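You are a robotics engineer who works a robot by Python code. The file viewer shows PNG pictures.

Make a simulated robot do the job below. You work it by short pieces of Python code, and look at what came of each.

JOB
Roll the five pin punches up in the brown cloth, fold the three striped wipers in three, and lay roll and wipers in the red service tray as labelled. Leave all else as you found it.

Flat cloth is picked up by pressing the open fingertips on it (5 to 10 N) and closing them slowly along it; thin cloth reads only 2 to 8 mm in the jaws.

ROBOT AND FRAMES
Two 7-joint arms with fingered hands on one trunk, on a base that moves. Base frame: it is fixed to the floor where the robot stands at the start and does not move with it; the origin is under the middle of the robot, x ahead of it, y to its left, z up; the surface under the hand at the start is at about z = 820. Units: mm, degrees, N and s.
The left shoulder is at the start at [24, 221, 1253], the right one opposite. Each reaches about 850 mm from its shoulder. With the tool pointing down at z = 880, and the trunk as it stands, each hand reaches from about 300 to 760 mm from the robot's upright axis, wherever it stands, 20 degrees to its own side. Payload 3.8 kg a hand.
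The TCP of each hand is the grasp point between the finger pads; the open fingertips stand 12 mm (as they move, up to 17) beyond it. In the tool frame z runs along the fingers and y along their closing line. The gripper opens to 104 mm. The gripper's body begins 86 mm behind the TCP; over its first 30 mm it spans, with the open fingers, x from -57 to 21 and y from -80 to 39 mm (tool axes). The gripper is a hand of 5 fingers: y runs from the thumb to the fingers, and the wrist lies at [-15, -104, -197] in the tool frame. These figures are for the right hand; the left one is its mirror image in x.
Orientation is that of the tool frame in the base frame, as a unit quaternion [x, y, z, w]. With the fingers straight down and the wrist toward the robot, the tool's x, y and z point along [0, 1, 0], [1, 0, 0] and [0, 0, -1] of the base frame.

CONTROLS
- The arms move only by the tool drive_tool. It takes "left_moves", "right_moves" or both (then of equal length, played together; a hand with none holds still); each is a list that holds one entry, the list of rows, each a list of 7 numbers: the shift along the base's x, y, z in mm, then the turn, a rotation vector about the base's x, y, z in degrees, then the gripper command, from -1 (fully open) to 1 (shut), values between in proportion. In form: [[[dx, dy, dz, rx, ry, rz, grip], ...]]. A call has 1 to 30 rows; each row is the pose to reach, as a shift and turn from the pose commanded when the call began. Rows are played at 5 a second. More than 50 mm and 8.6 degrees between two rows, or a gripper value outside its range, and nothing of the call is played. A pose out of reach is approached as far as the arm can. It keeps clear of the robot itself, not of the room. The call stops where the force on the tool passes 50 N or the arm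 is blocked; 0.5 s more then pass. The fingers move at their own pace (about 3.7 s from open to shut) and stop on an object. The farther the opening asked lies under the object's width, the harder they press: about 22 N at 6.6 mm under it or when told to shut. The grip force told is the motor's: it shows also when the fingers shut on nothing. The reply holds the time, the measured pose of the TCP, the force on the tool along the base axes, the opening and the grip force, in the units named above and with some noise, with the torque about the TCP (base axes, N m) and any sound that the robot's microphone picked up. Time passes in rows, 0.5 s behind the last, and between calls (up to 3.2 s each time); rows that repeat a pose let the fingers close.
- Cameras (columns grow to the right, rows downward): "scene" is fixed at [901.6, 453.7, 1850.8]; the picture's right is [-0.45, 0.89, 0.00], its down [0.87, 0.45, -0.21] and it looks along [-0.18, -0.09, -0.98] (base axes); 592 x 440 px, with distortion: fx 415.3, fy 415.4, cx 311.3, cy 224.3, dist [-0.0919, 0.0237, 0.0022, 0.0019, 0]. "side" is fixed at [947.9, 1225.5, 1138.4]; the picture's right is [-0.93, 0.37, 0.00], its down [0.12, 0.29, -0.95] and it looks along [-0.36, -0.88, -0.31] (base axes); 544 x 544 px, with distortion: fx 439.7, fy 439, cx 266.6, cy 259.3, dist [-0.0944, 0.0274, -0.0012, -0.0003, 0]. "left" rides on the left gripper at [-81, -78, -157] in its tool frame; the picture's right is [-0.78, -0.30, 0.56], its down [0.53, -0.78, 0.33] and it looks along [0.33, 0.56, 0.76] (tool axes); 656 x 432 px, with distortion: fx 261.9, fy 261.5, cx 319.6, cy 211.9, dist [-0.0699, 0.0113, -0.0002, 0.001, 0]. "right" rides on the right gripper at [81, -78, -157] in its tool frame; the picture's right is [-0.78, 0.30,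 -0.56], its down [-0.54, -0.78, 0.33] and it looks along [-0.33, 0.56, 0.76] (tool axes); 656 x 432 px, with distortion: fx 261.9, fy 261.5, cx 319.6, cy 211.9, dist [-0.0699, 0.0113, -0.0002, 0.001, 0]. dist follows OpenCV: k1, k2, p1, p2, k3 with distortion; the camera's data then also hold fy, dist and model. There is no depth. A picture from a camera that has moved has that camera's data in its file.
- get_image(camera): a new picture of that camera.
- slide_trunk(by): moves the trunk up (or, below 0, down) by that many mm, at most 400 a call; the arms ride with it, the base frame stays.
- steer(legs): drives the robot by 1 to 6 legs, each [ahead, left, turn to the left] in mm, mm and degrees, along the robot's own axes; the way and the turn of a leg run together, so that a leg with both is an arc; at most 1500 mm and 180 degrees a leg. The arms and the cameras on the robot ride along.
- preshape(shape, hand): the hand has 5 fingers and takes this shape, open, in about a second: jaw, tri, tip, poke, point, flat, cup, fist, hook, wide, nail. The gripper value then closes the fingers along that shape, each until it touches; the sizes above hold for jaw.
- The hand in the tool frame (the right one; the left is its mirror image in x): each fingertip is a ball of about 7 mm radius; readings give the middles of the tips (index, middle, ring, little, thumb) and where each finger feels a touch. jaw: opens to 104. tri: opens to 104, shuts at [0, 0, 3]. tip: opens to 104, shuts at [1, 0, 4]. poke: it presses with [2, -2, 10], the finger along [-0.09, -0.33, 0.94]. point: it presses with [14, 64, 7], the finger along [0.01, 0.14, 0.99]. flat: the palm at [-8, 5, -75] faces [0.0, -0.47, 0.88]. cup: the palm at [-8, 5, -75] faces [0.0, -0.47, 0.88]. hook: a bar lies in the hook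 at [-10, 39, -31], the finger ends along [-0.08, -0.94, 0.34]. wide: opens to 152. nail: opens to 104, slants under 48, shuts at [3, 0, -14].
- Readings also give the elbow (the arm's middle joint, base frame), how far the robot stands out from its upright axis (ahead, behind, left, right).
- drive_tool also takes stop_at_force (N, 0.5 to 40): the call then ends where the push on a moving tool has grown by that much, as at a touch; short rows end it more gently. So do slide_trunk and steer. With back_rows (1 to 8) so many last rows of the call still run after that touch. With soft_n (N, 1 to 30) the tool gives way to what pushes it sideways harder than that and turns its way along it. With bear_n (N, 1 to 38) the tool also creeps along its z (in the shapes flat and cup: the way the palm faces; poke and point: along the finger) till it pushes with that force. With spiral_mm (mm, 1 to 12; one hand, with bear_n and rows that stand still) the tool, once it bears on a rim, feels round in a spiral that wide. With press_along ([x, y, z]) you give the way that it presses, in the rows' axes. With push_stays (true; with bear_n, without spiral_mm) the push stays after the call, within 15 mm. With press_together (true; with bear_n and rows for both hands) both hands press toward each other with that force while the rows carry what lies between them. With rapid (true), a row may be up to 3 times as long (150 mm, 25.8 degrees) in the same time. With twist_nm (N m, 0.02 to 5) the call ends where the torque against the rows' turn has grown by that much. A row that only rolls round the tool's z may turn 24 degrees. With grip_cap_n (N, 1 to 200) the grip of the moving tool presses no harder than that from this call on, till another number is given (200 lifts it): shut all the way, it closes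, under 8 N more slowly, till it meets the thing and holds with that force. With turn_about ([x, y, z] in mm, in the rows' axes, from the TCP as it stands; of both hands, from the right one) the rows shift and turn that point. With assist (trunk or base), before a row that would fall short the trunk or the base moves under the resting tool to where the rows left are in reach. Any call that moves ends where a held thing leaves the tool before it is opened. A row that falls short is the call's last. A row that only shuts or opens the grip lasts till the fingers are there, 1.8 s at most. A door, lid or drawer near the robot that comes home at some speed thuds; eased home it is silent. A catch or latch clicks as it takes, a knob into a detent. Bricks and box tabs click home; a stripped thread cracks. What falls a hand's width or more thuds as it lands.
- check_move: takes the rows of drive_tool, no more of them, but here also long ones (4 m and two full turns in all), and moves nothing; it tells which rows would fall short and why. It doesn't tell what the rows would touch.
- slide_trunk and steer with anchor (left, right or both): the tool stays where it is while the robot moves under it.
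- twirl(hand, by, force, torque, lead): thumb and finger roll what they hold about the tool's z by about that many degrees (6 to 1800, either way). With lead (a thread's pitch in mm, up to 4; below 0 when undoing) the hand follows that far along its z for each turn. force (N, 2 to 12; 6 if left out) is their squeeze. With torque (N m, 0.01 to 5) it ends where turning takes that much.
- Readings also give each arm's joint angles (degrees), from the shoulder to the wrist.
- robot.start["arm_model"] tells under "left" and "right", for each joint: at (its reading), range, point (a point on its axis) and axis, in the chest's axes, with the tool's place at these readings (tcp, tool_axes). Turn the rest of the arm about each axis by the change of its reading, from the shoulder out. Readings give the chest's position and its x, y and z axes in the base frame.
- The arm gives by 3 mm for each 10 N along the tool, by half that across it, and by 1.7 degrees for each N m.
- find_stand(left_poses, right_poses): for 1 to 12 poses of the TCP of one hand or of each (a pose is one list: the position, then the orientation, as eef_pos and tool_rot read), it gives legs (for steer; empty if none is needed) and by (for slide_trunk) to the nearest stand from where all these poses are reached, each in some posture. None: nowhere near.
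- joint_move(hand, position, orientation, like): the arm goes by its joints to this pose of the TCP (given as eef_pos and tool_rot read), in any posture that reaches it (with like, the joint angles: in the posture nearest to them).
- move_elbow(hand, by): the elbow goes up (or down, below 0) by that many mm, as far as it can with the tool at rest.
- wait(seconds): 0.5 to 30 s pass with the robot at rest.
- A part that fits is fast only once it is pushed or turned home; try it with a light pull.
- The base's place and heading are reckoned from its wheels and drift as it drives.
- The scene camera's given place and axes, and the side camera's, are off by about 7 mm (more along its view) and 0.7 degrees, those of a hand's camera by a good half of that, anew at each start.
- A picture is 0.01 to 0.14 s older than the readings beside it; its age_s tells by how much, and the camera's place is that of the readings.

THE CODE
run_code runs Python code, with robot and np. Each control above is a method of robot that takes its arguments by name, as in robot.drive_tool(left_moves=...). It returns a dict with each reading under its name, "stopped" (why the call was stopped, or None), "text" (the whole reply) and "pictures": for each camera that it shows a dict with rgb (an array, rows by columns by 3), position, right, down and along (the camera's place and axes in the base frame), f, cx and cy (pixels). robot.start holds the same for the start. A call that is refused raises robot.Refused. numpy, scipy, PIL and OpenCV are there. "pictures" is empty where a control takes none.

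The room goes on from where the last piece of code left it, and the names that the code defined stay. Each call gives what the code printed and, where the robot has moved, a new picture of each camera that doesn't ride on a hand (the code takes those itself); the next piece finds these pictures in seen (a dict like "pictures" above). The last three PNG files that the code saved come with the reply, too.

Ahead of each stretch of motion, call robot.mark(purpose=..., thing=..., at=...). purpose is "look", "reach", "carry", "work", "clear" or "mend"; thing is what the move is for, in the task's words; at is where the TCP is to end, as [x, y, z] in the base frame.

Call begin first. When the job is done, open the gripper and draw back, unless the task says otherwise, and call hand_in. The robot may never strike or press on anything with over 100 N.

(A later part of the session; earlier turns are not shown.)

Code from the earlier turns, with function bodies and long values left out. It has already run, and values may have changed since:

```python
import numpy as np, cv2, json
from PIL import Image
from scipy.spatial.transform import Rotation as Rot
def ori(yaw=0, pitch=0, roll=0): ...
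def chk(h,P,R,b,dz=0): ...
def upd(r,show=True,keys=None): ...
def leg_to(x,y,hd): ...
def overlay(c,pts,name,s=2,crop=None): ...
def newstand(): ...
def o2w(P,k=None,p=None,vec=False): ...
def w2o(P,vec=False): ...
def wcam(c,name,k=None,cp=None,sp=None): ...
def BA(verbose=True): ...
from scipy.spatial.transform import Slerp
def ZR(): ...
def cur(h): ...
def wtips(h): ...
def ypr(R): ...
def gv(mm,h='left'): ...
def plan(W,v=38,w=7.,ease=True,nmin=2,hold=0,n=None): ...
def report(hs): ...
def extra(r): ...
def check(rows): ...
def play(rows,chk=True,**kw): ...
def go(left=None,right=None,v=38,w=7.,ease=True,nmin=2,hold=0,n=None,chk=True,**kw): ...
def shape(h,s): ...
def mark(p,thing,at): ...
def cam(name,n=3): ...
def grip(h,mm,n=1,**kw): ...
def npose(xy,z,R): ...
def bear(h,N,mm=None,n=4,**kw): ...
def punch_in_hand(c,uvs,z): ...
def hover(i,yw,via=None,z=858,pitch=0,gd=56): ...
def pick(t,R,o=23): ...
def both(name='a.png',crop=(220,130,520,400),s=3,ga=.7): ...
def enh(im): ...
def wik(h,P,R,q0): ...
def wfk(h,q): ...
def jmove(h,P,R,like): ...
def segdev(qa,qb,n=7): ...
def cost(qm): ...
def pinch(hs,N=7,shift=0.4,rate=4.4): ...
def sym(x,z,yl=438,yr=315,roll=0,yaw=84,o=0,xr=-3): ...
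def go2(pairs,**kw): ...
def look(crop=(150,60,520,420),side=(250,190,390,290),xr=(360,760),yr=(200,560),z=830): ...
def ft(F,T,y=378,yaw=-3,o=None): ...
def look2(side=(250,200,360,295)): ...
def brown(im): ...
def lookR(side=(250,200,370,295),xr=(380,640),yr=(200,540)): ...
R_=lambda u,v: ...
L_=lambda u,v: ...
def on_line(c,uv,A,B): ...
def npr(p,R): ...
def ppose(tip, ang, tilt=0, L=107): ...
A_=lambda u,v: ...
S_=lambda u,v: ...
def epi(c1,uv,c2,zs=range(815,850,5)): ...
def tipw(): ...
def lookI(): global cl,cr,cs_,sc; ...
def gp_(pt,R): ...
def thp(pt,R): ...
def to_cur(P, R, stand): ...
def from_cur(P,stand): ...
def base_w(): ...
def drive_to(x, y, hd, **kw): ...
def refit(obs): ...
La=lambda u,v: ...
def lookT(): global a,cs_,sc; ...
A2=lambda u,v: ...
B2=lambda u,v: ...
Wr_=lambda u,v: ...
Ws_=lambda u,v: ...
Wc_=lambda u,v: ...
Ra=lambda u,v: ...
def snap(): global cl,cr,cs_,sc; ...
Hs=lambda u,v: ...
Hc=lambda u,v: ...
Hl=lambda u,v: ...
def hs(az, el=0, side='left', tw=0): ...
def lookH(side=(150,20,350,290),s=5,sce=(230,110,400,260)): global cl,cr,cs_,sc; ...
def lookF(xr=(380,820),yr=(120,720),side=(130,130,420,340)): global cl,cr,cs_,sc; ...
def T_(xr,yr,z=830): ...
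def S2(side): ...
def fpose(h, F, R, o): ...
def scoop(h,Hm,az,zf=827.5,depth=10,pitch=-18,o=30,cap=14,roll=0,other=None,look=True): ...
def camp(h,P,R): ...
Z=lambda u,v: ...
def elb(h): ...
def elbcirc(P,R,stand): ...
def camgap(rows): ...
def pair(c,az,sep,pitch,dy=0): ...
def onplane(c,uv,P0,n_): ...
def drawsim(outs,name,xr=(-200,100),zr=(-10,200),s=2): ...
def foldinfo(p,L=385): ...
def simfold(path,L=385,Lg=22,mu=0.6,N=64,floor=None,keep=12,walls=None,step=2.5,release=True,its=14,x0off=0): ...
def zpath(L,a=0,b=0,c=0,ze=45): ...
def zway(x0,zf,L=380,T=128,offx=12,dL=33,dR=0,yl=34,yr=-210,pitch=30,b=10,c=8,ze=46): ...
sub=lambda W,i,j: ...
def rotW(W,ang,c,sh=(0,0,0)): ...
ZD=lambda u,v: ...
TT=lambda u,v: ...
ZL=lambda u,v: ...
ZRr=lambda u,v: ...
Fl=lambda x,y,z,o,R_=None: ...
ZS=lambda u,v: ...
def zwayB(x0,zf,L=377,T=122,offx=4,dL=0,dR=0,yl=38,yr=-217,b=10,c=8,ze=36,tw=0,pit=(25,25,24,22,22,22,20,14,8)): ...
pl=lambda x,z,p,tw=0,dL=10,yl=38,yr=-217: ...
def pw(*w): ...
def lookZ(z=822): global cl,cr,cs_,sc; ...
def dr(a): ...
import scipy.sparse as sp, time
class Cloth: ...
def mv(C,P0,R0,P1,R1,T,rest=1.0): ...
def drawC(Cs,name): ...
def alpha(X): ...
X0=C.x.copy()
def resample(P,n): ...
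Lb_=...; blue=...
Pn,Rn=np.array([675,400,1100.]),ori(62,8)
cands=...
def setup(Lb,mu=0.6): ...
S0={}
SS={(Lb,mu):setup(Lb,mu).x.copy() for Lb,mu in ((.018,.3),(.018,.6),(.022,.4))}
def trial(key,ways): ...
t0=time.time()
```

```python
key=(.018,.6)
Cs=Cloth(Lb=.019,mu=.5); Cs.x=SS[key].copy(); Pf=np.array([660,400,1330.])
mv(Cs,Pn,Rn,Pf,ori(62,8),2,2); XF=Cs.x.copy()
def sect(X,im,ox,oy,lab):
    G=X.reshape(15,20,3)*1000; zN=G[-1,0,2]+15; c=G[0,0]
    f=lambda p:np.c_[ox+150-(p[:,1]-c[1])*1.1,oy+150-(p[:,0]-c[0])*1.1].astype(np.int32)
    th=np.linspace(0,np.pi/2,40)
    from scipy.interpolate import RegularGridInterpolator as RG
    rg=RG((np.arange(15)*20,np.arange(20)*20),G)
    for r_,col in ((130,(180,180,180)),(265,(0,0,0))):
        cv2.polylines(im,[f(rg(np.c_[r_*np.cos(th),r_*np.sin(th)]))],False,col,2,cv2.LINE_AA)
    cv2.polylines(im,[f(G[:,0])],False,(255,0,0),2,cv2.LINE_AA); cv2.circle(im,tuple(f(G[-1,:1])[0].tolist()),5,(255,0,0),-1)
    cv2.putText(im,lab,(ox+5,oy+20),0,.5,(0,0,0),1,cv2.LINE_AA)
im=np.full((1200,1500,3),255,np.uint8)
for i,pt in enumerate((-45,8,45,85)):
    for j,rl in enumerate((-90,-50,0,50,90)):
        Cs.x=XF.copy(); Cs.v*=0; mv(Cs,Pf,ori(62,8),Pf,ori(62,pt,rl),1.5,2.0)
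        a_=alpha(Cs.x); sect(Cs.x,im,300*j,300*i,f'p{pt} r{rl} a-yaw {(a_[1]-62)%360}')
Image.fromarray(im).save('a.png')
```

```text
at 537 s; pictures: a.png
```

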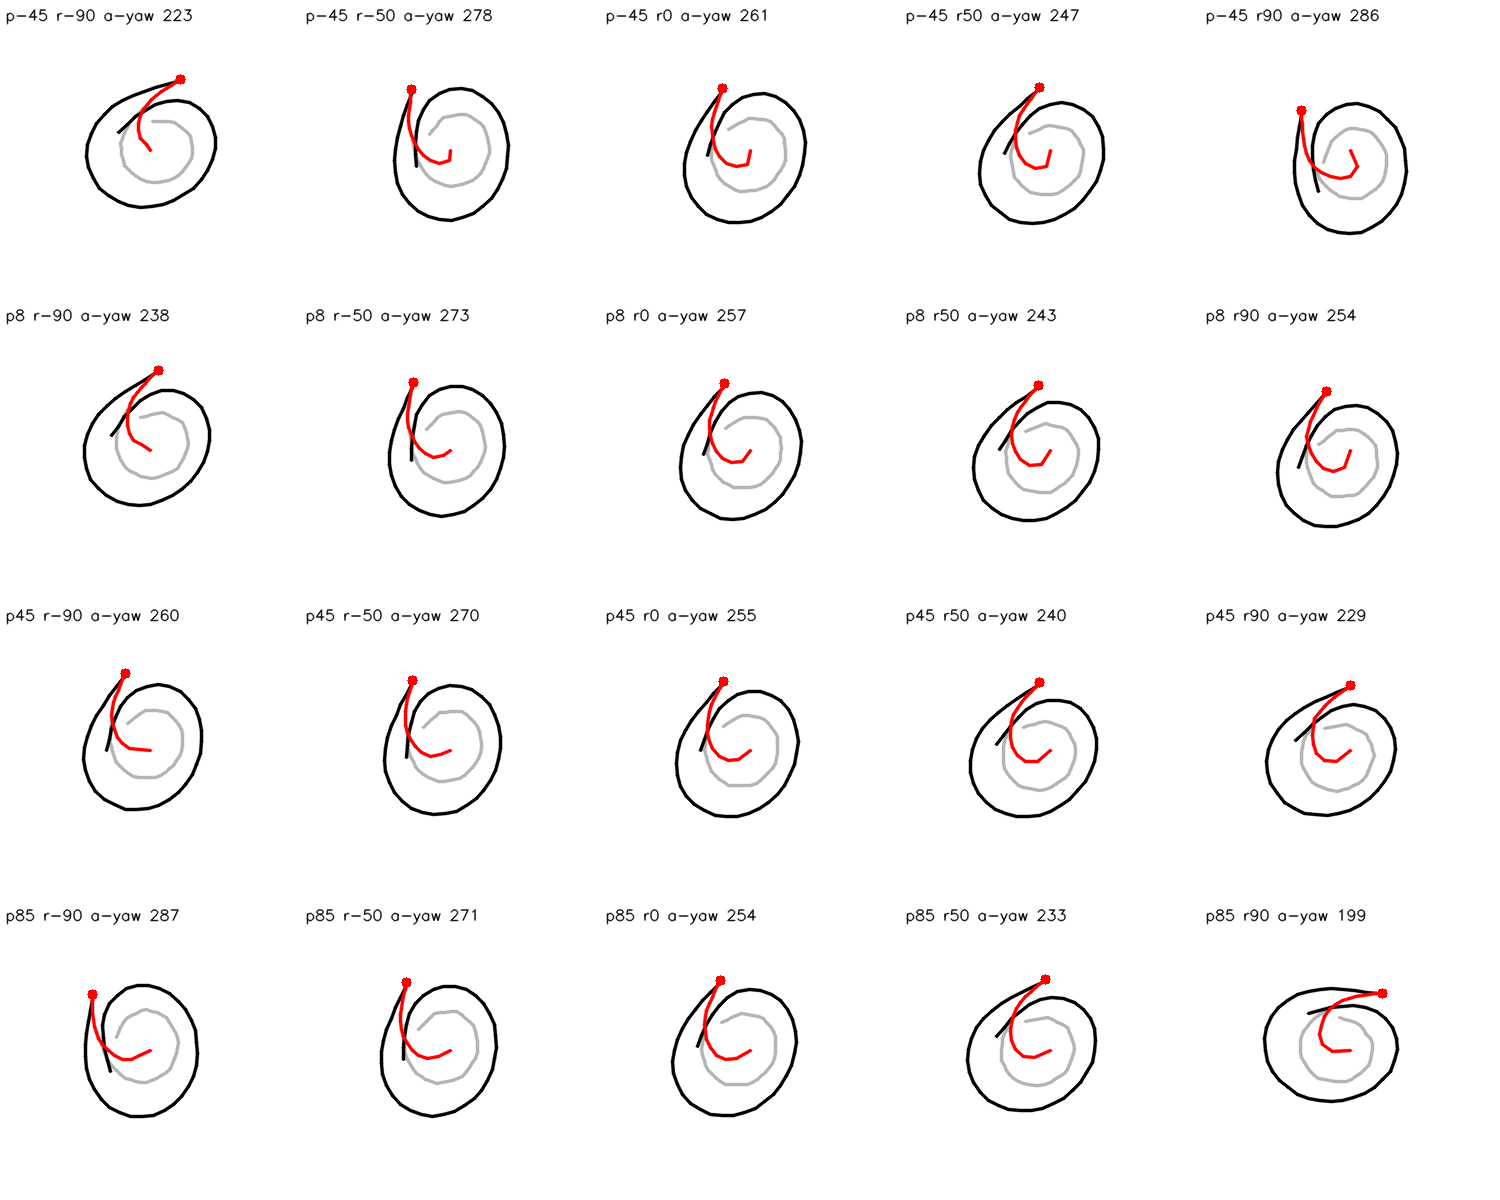

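```python
for k in ((.02,.3),(.02,.5),(.016,.45),(.02,.8)): SS[k]=setup(*k).x.copy()
def trace(key,ways):
    C=Cloth(Lb=key[0],mu=key[1]); C.x=SS[key].copy(); P,R=Pn,Rn; o=[]
    for P1,R1 in ways:
        mv(C,P,R,P1,R1,.8,.9); P,R=P1,R1; a=alpha(C.x); o.append((a[0].astype(int).tolist(),a[1]%360))
    return o,C.x.copy()
def line(P1,y1,n=3,r1=0): return [(Pn+(np.array(P1)-Pn)*(i+1)/n,ori(62+(y1-62)*(i+1)/n,8,r1*(i+1)/n)) for i in range(n)]
for nm,w in {'-x':line([540,400,1100],62),'-x yaw':line([540,400,1100],-20),'-x+y yaw':line([550,460,1100],-20),'-x low yaw':line([540,400,1085],-20),'-x hi yaw':line([540,400,1140],-20)}.items():
    print(nm)
    for k in ((.02,.3),(.02,.5),(.016,.45),(.02,.8)): print('  ',k,trace(k,w)[0])
```

```text
-x
   (0.02, 0.3) [([673, 344, 842], 17), ([624, 342, 842], 12), ([532, 320, 838], 341)]
   (0.02, 0.5) [([662, 325, 843], 5), ([585, 290, 850], 299), ([530, 295, 846], 271)]
   (0.016, 0.45) [([671, 342, 840], 18), ([631, 347, 840], 24), ([580, 317, 844], 320)]
   (0.02, 0.8) [([680, 338, 844], 14), ([671, 341, 856], 31), ([457, 373, 829], 184)]
-x yaw
   (0.02, 0.3) [([673, 347, 844], 14), ([633, 351, 846], 17), ([581, 352, 848], 3)]
   (0.02, 0.5) [([617, 318, 842], 332), ([507, 359, 839], 260), ([466, 403, 834], 195)]
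   (0.016, 0.45) [([663, 355, 839], 40), ([584, 343, 836], 351), ([539, 340, 839], 342)]
   (0.02, 0.8) [([674, 341, 845], 17), ([495, 364, 841], 172), ([481, 385, 831], 187)]
-x+y yaw
   (0.02, 0.3) [([689, 352, 850], 13), ([566, 358, 843], 342), ([528, 375, 845], 343)]
   (0.02, 0.5) [([625, 347, 840], 332), ([513, 384, 842], 288), ([427, 452, 851], 210)]
   (0.016, 0.45) [([642, 357, 837], 349), ([574, 383, 835], 345), ([515, 406, 837], 314)]
   (0.02, 0.8) [([682, 342, 852], 16), ([471, 394, 852], 182), ([449, 426, 843], 173)]
-x low yaw
   (0.02, 0.3) [([675, 344, 841], 15), ([537, 335, 836], 337), ([522, 330, 832], 315)]
   (0.02, 0.5) [([662, 331, 840], 12), ([551, 288, 849], 246), ([422, 407, 835], 171)]
   (0.016, 0.45) [([669, 342, 837], 21), ([641, 344, 840], 26), ([571, 300, 845], 280)]
   (0.02, 0.8) [([680, 337, 843], 15), ([532, 320, 832], 174), ([515, 316, 827], 189)]
-x hi yaw
   (0.02, 0.3) [([627, 339, 848], 347), ([559, 321, 868], 320), ([502, 328, 882], 302)]
   (0.02, 0.5) [([599, 327, 851], 309), ([532, 360, 860], 279), ([511, 412, 866], 246)]
   (0.016, 0.45) [([637, 344, 848], 355), ([562, 353, 858], 319), ([516, 361, 872], 317)]
   (0.02, 0.8) [([571, 296, 865], 267), ([550, 470, 851], 107), ([499, 492, 871], 122)]
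at 537 s; pictures: none, as the robot has not moved
```

```python
mark('mend','pink wiper',[580,400,1102])
rows=plan({'right':[([580,400,1102],ori(0,8),None)],'left':[([490,490,895],ori(60,0,-35),40)]},v=14,w=6,hold=3)
print(camgap(rows)); play(rows)
lookF(xr=(440,900),yr=(220,620),side=(170,110,400,300))
```

```text
(array([216., 209., 202., 197., 193., 190., 188., 187., 187., 188., 189., 189., 189., 189., 189.]), array([275., 271., 267., 264., 260., 257., 254., 251., 248., 246., 244., 243., 243., 243., 243.]))
  > left_mean force: [0.08, 0.09, 0.89]
  > right_mean force: [0.97, 0.06, 0.12]
  > left joints allow a turn about the tool's z of: [80.0, -90.0]
  > right joints allow a turn about the tool's z of: [100.0, -240.0]
right W [ 580.2  400.6 1102.5] ypr [-0.  8.  0.] F [0.9, 0.1, 0.1] open 0.0 gf 13.8 q [95, 13, -86, 104, 49, -106, 100] elb [ 529.   64. 1260.]
left W [491.  489.9 895.3] ypr [ 60.1  -0.1 -34.8] F [0.0, 0.2, 0.9] open 38.5 gf 0.0 q [58, 64, -97, 133, 1, -72, 145] elb [ 136.  701. 1158.]
at 542 s; pictures: scene, side, a.png, b.png, c.png
```

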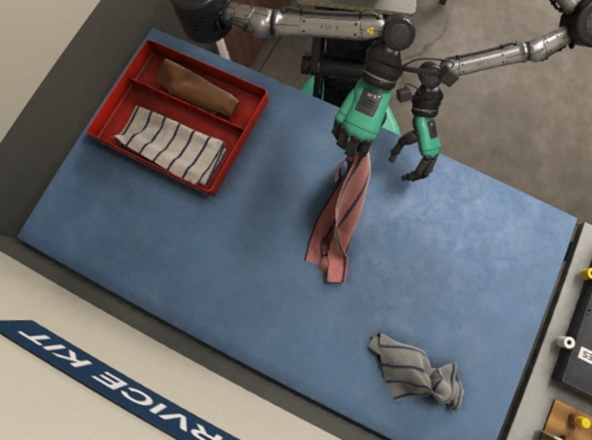

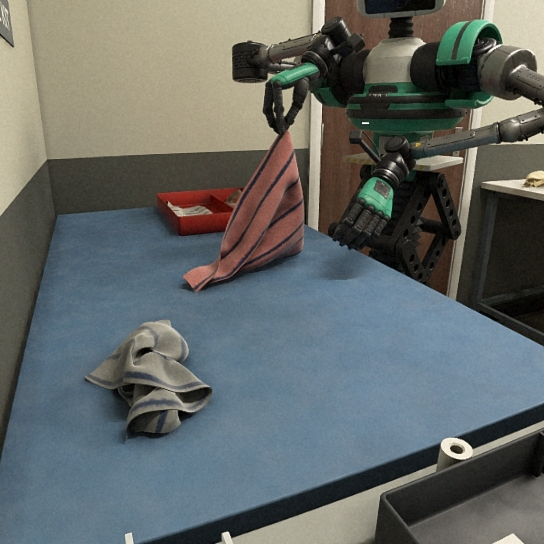

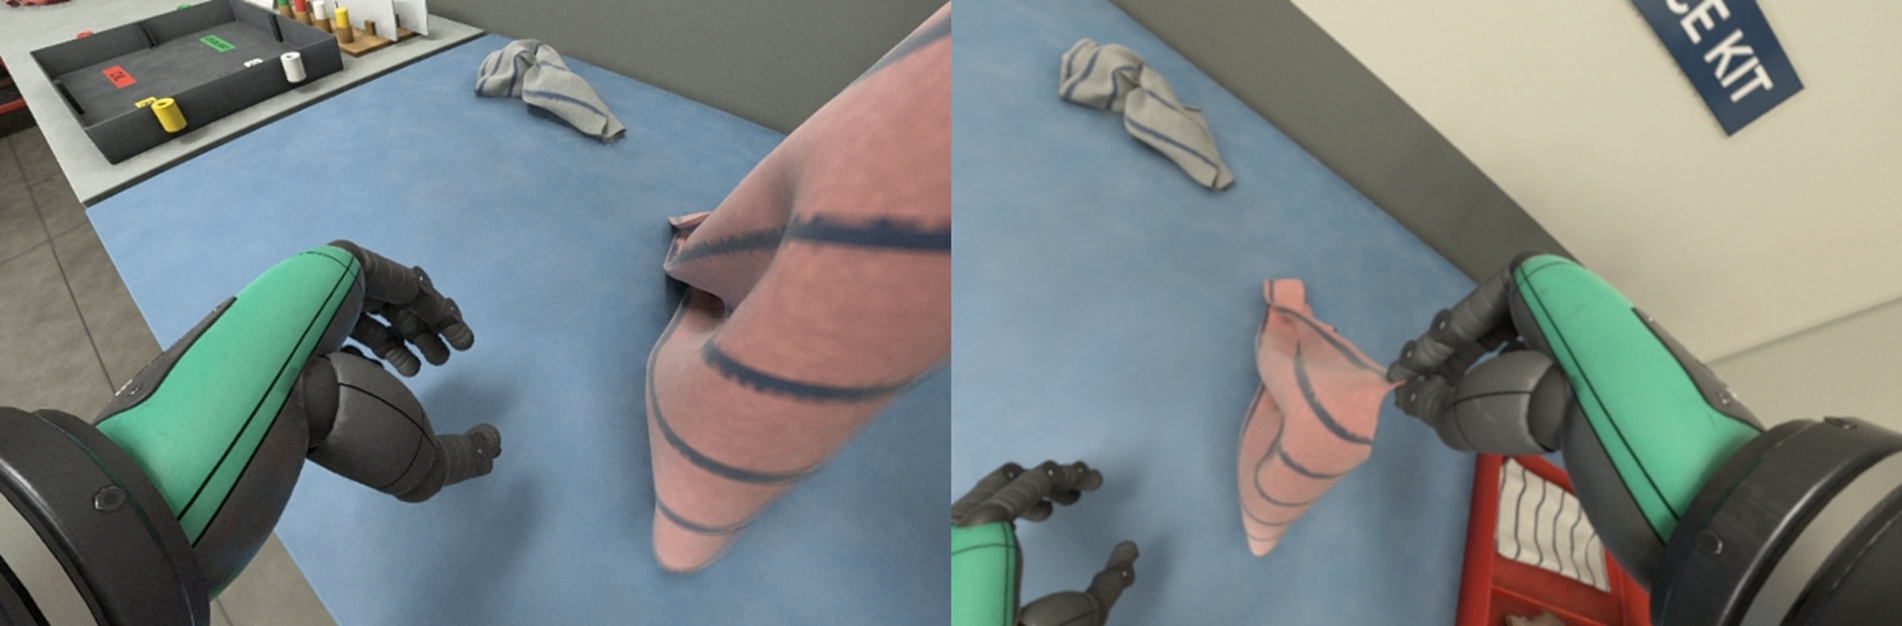

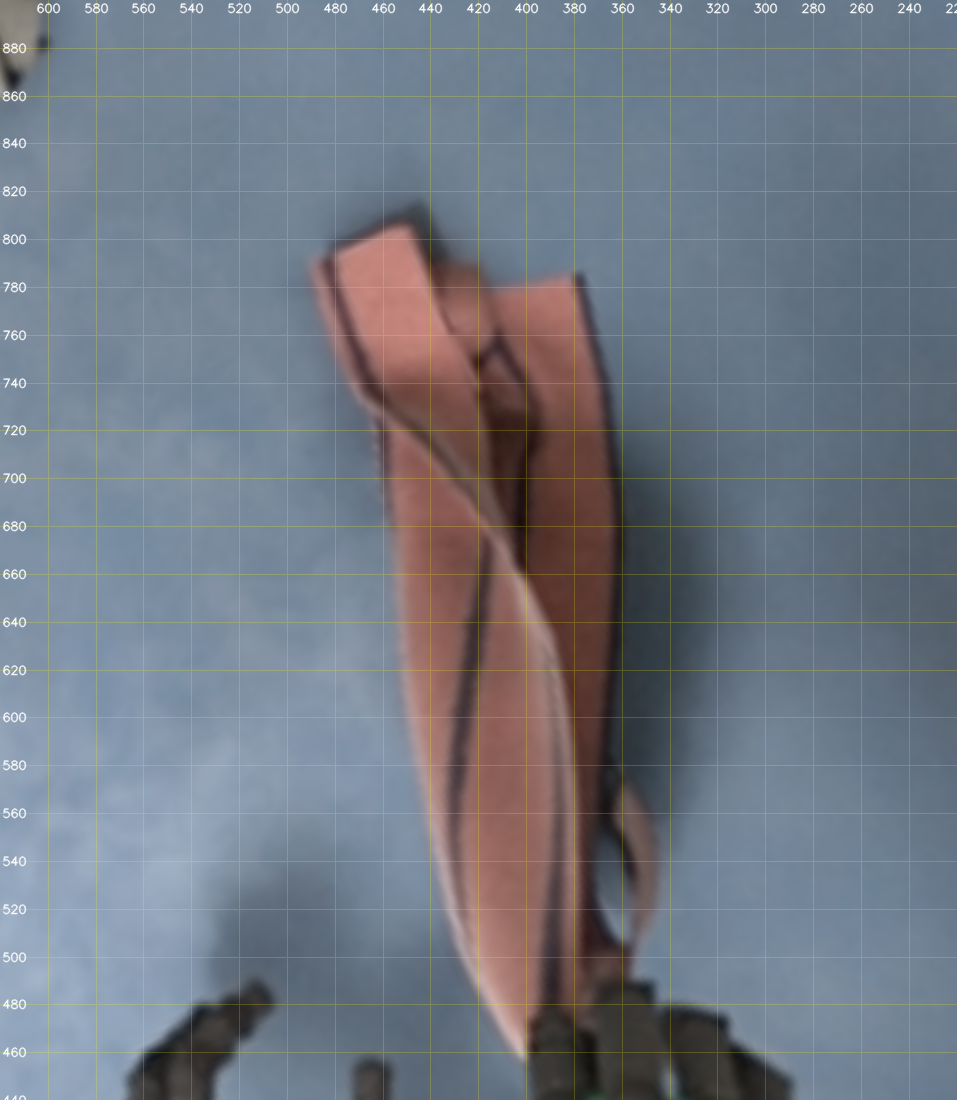

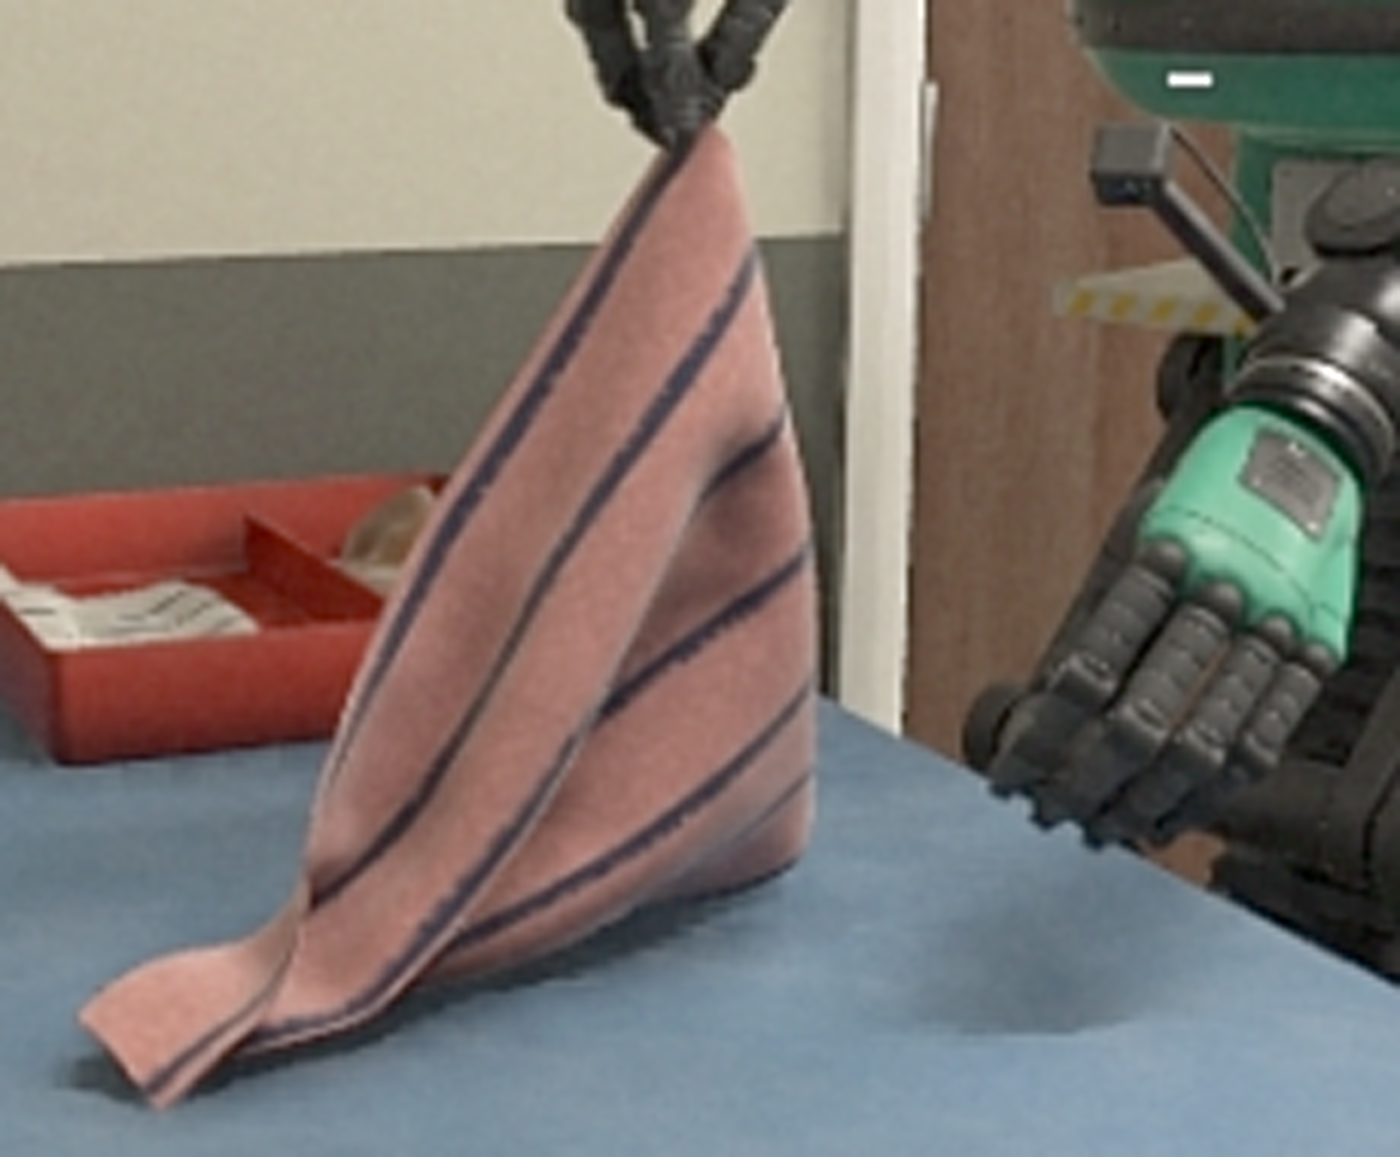

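```python
def shifted(key):
    C=Cloth(Lb=key[0],mu=key[1]); C.x=SS[key].copy(); I=C.I; x0=C.x.copy()
    bl,_=resample([(580,365,838),(545,346,830),(510,350,822),(499,365,820),(520,373,818),(600,366,818),(700,361,818),(785,379,818)],20)
    idx2=np.r_[I[-1],I[0,-1]]; tg2=np.r_[bl,[[790,487,825]]]/1000; S=Slerp([0,1],Rot.concatenate([Rn,R1_]))
    def path(u):
        w=min(1,u*1.3); i,t,k=C.clampR(Pn*(1-w)+P1_*w,S(w)); return np.r_[i,idx2],np.r_[t,x0[idx2]*(1-w)+tg2*w],np.r_[k,np.full(len(idx2),1e4)]
    C.run(path,2); C.run(lambda u:C.clampR(P1_,R1_),1.5); return C.x.copy()
P1_,R1_=np.array([580,400,1102.]),ori(0,8)
KS=[(.02,.3),(.016,.45),(.018,.3)]
S1={k:shifted(k) for k in KS}; print([alpha(x) for x in S1.values()])
def mvp(C,P0,R0,P1,R1,T,pin=None):
    S=Slerp([0,1],Rot.concatenate([R0,R1]))
    def path(u):
        i,t,k=C.clampR(np.array(P0)*(1-u)+np.array(P1)*u,S(u))
        if pin is None: return i,t,k
        return np.r_[i,pin[0]],np.r_[t,[pin[1]*(1-u)+pin[2]*u]],np.r_[k,2e5]
    C.run(path,T)
def drawC(Cs,name,rows=1):
    n=int(np.ceil(len(Cs)/rows)); im=np.full((480*rows,480*n,3),255,np.uint8)
    for k,X in enumerate(Cs):
        G=X.reshape(15,20,3)*1000; f=lambda p:np.c_[480*(k%n)+(680-p[:,1])*.85,480*(k//n)+470-(p[:,0]-400)*.85].astype(np.int32)
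        for i in range(0,15,1): cv2.polylines(im,[f(G[i])],False,(210,170,170),1,cv2.LINE_AA)
        for Q,c,w_ in ((G[:,0],(255,0,0),2),(G[-1],(0,0,255),2),(G[0],(0,150,0),2),(G[:,-1],(0,0,0),1)): cv2.polylines(im,[f(Q)],False,c,w_,cv2.LINE_AA)
        cv2.putText(im,str(np.round(G[-1,0]).astype(int)),(480*(k%n)+5,480*(k//n)+15),0,.5,(0,0,0),1)
    Image.fromarray(im).save(name)
out=[]
for k in KS:
    C=Cloth(Lb=k[0],mu=k[1]); C.x=S1[k].copy(); P,R=P1_,R1_
    for P2,R2,T in (([600,440,1070],ori(20,8),.6),([640,520,990],ori(60,8),1),([640,520,990],ori(60,8),.6)):
        mvp(C,P,R,P2,R2,T); P,R=P2,R2
    out.append(C.x.copy()); iN=C.I[-1,0]; p0=C.x[iN].copy(); p0[2]=.817
    for j,(P2,R2,T) in enumerate((([740,470,950],ori(70,8),1),([800,370,930],ori(70,8),1),([760,230,940],ori(70,8),1.2),([690,210,1000],ori(62,8),1))):
        mvp(C,P,R,P2,R2,T,(iN,p0,p0)); P,R=P2,R2
        if j in (1,2): out.append(C.x.copy())
    mvp(C,P,R,P,R,1); out.append(C.x.copy())
drawC(out,'a.png',3)
```

```text
[(array([590., 343., 842.]), -6), (array([593., 348., 841.]), 1), (array([555., 346., 838.]), -17)]
at 542 s; pictures: a.png
```

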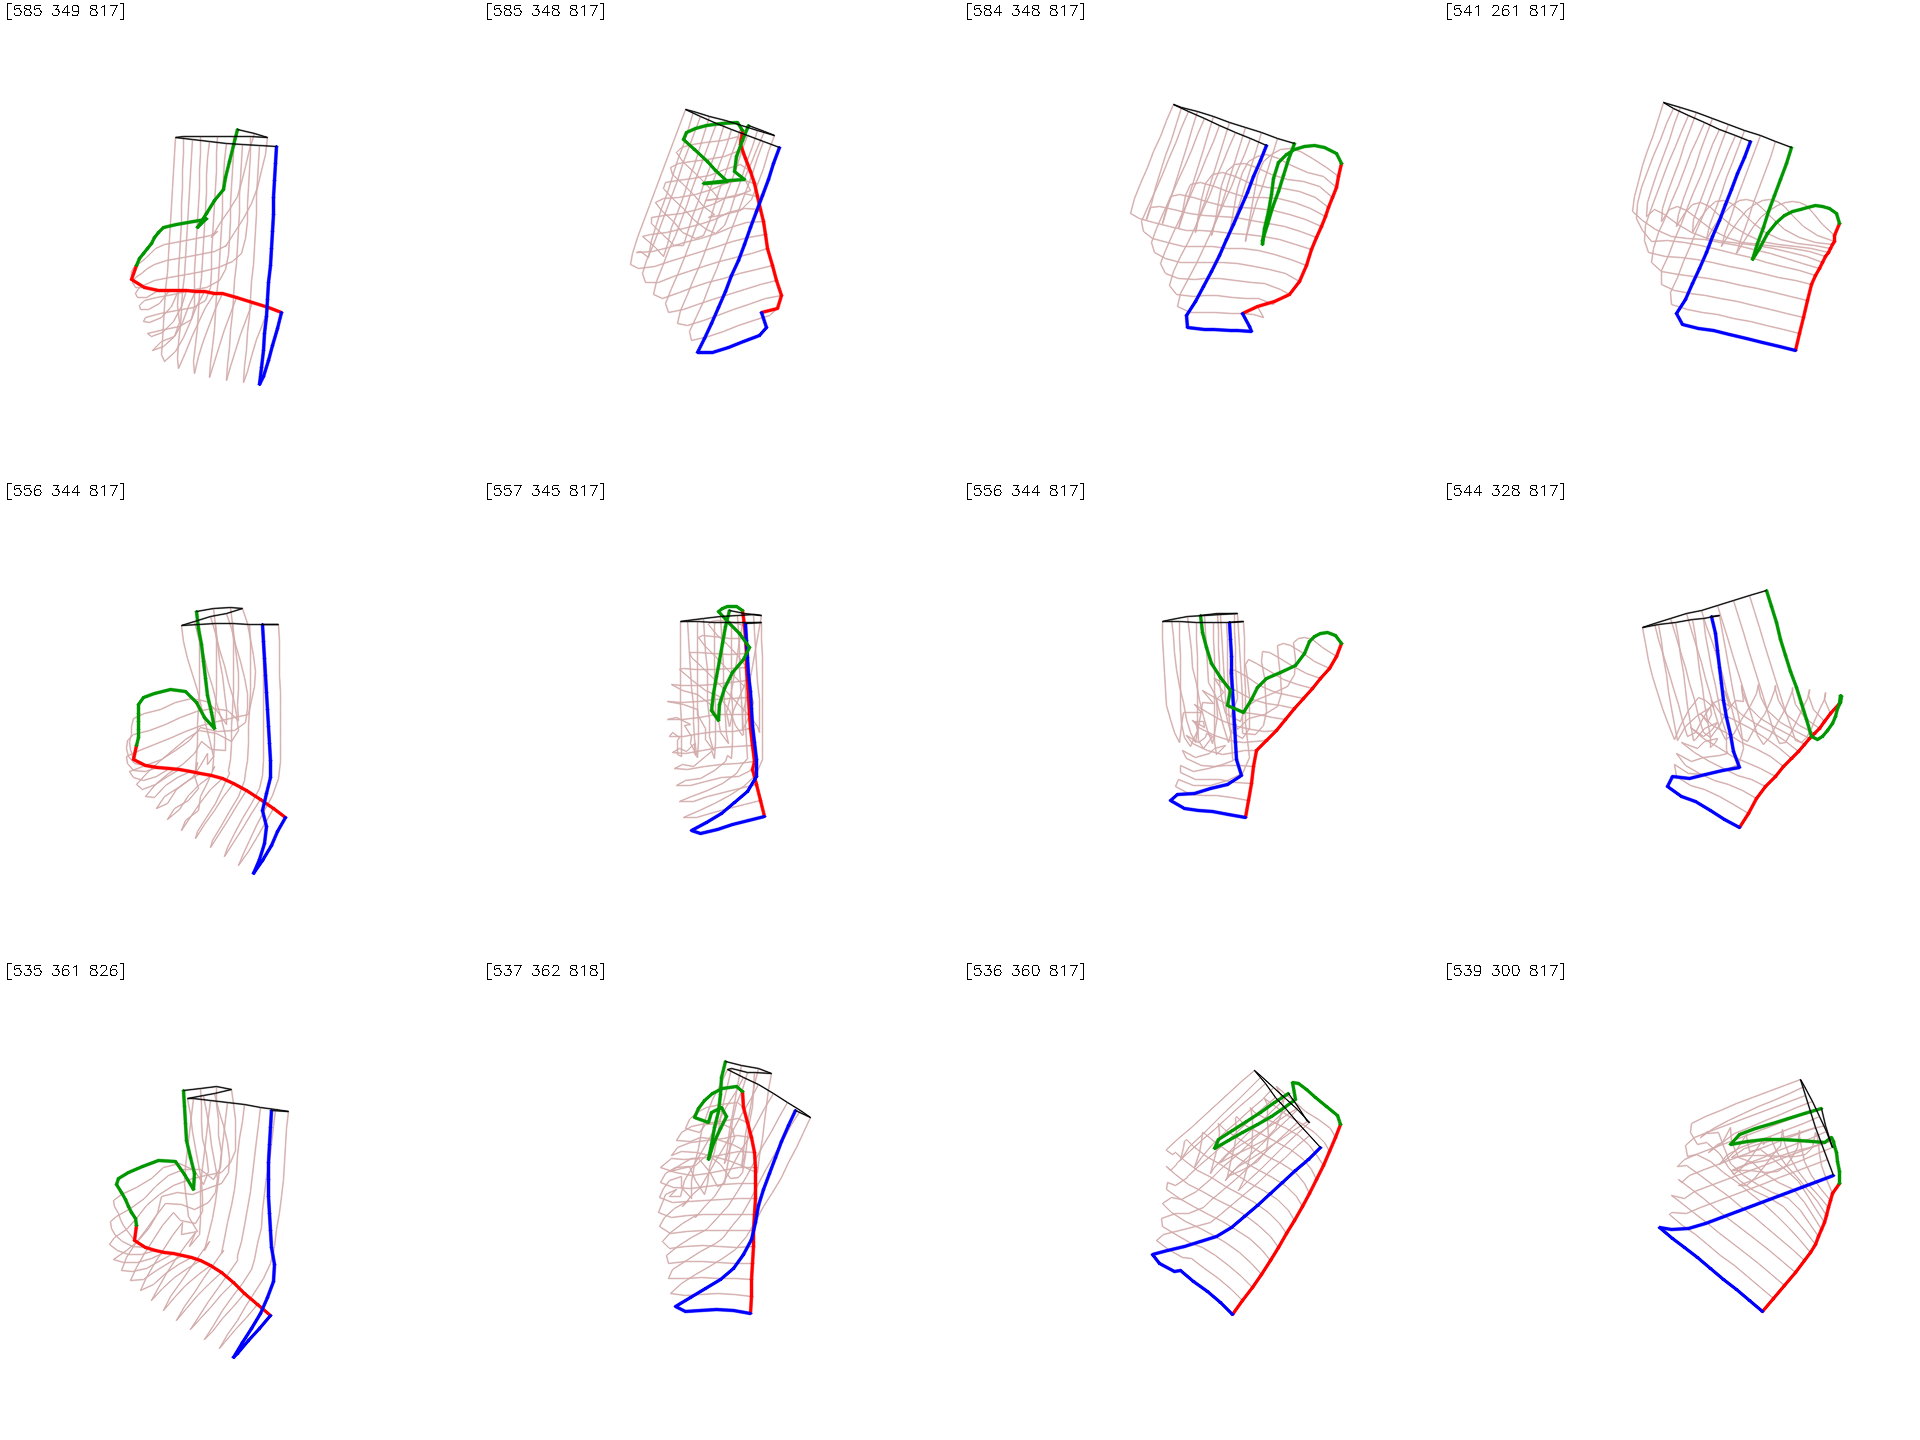

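```python
paths={'A':[([600,440,1070],20),([660,510,990],55),([760,490,940],70),([825,400,930],75)],
       'B':[([610,440,1060],20),([690,490,980],55),([790,450,930],70),([830,340,930],75)],
       'C':[([600,440,1070],20),([650,520,980],55),([760,520,910],70),([840,400,900],75),([830,290,930],70)],
       'D':[([620,420,1060],20),([720,450,990],55),([800,420,950],70),([820,350,950],75)]}
out=[]
for k in KS:
  for nm,pth in paths.items():
    C=Cloth(Lb=k[0],mu=k[1]); C.x=S1[k].copy(); P,R=P1_,R1_
    for P2,yw in pth:
        R2=ori(yw,15); mvp(C,P,R,P2,R2,np.linalg.norm(np.array(P2)-P)/110); P,R=P2,R2
    mvp(C,P,R,P,R,1); out.append(C.x.copy()); G=C.x.reshape(15,20,3)*1000; d=G[-4,0]-G[-1,0]
    print(k,nm,'hem dir',round(np.degrees(np.arctan2(d[1],d[0]))),'hem z',np.round(G[::-1,0,2][:6]-817))
drawC(out,'a.png',3)
```

```text
(0.02, 0.3) A hem dir 26 hem z [ 0.  9. 13. 14. 13. 13.]
(0.02, 0.3) B hem dir 28 hem z [0. 0. 0. 0. 0. 0.]
(0.02, 0.3) C hem dir -6 hem z [ 0.  7. 11. 11. 12. 12.]
(0.02, 0.3) D hem dir 20 hem z [ 0.  0.  0.  4. 10. 12.]
(0.016, 0.45) A hem dir 12 hem z [ 0.  0.  0. 17. 35. 44.]
(0.016, 0.45) B hem dir 18 hem z [0. 0. 0. 0. 0. 2.]
(0.016, 0.45) C hem dir -28 hem z [13. 28. 34. 43. 53. 58.]
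(0.016, 0.45) D hem dir 19 hem z [ 0.  0.  0.  0.  6. 15.]
(0.018, 0.3) A hem dir -17 hem z [11. 15. 18. 29. 42. 54.]
(0.018, 0.3) B hem dir -31 hem z [ 7. 18. 28. 34. 42. 45.]
(0.018, 0.3) C hem dir -59 hem z [ 8. 11. 12. 11. 27. 37.]
(0.018, 0.3) D hem dir 26 hem z [ 0.  0.  0.  3. 11. 16.]
at 542 s; pictures: a.png
```

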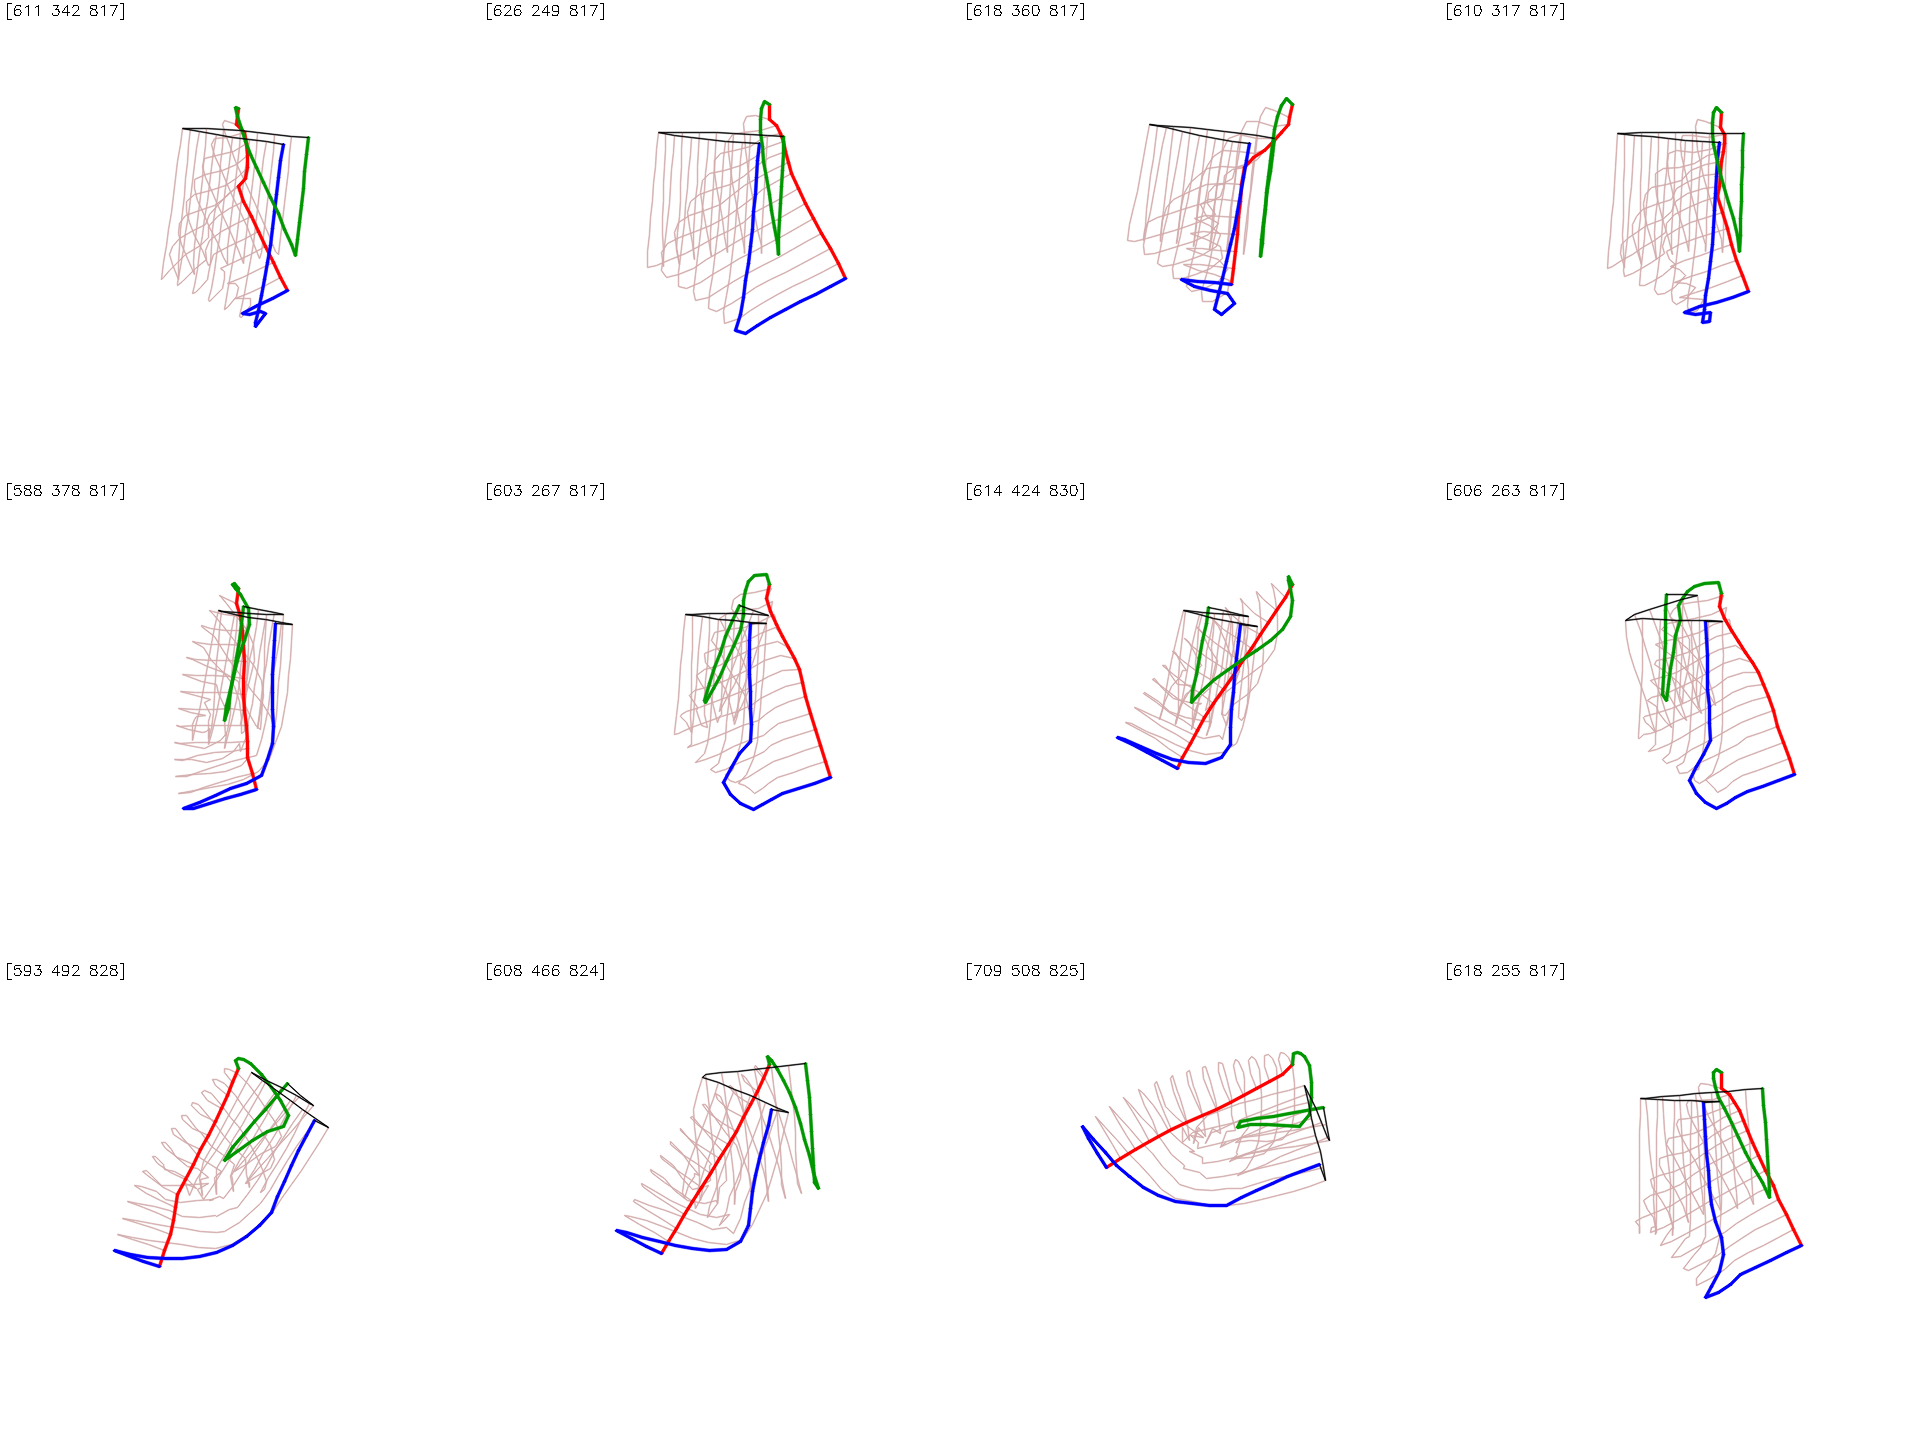

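```python
mark('mend','pink wiper',[825,385,925])
wp=[([600,440,1070],ori(20,10),None),([655,512,988],ori(55,15),None),([755,497,930],ori(70,22),None),([825,385,925],ori(72,28),None)]
rows=plan({'right':wp},v=22,w=7,hold=2)
print(check(rows)); 
try: print(camgap(rows))
except Exception as e: print(e)
```

```text
every row is in reach
(array([186., 175., 163., 151., 138., 127., 117., 109., 106., 109., 119., 138., 160., 184., 206., 221., 237., 254., 273., 292., 311., 318., 318., 318.]), array([239., 229., 219., 209., 200., 192., 187., 186., 188., 193., 203., 217., 234., 251., 266., 280., 292., 306., 319., 333., 346., 351., 351., 351.]))
at 542 s; pictures: scene, side
```

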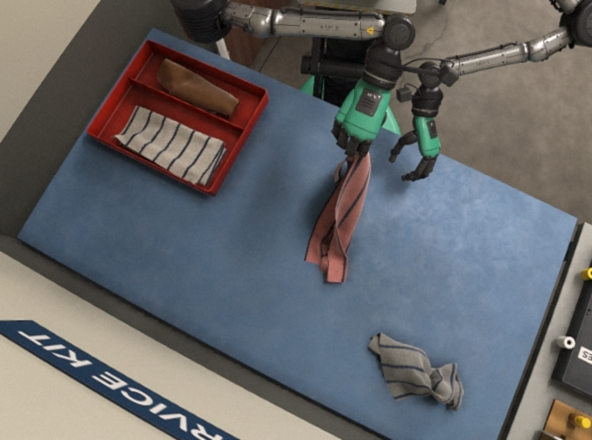

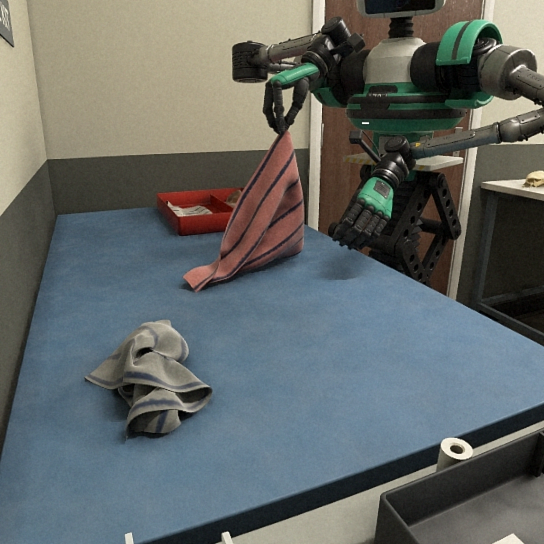

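```python
play(rows,chk=False)
lookF(xr=(440,900),yr=(200,620),side=(130,150,400,320))
```

```text
> left_mean force: [0.24, 0.13, 0.87]
  > right_mean force: [0.78, 0.09, 0.52]
  > right joints allow a turn about the tool's z of: [10.0, 0.0]
right W [824.8 383.7 923.9] ypr [71.7 27.9 -0.1] F [0.9, 0.2, 0.6] open 0.0 gf 13.5 q [66, 14, -63, 33, 124, -38, -76] elb [ 506.   47. 1129.]
at 547 s; pictures: scene, side, a.png, b.png, c.png
```

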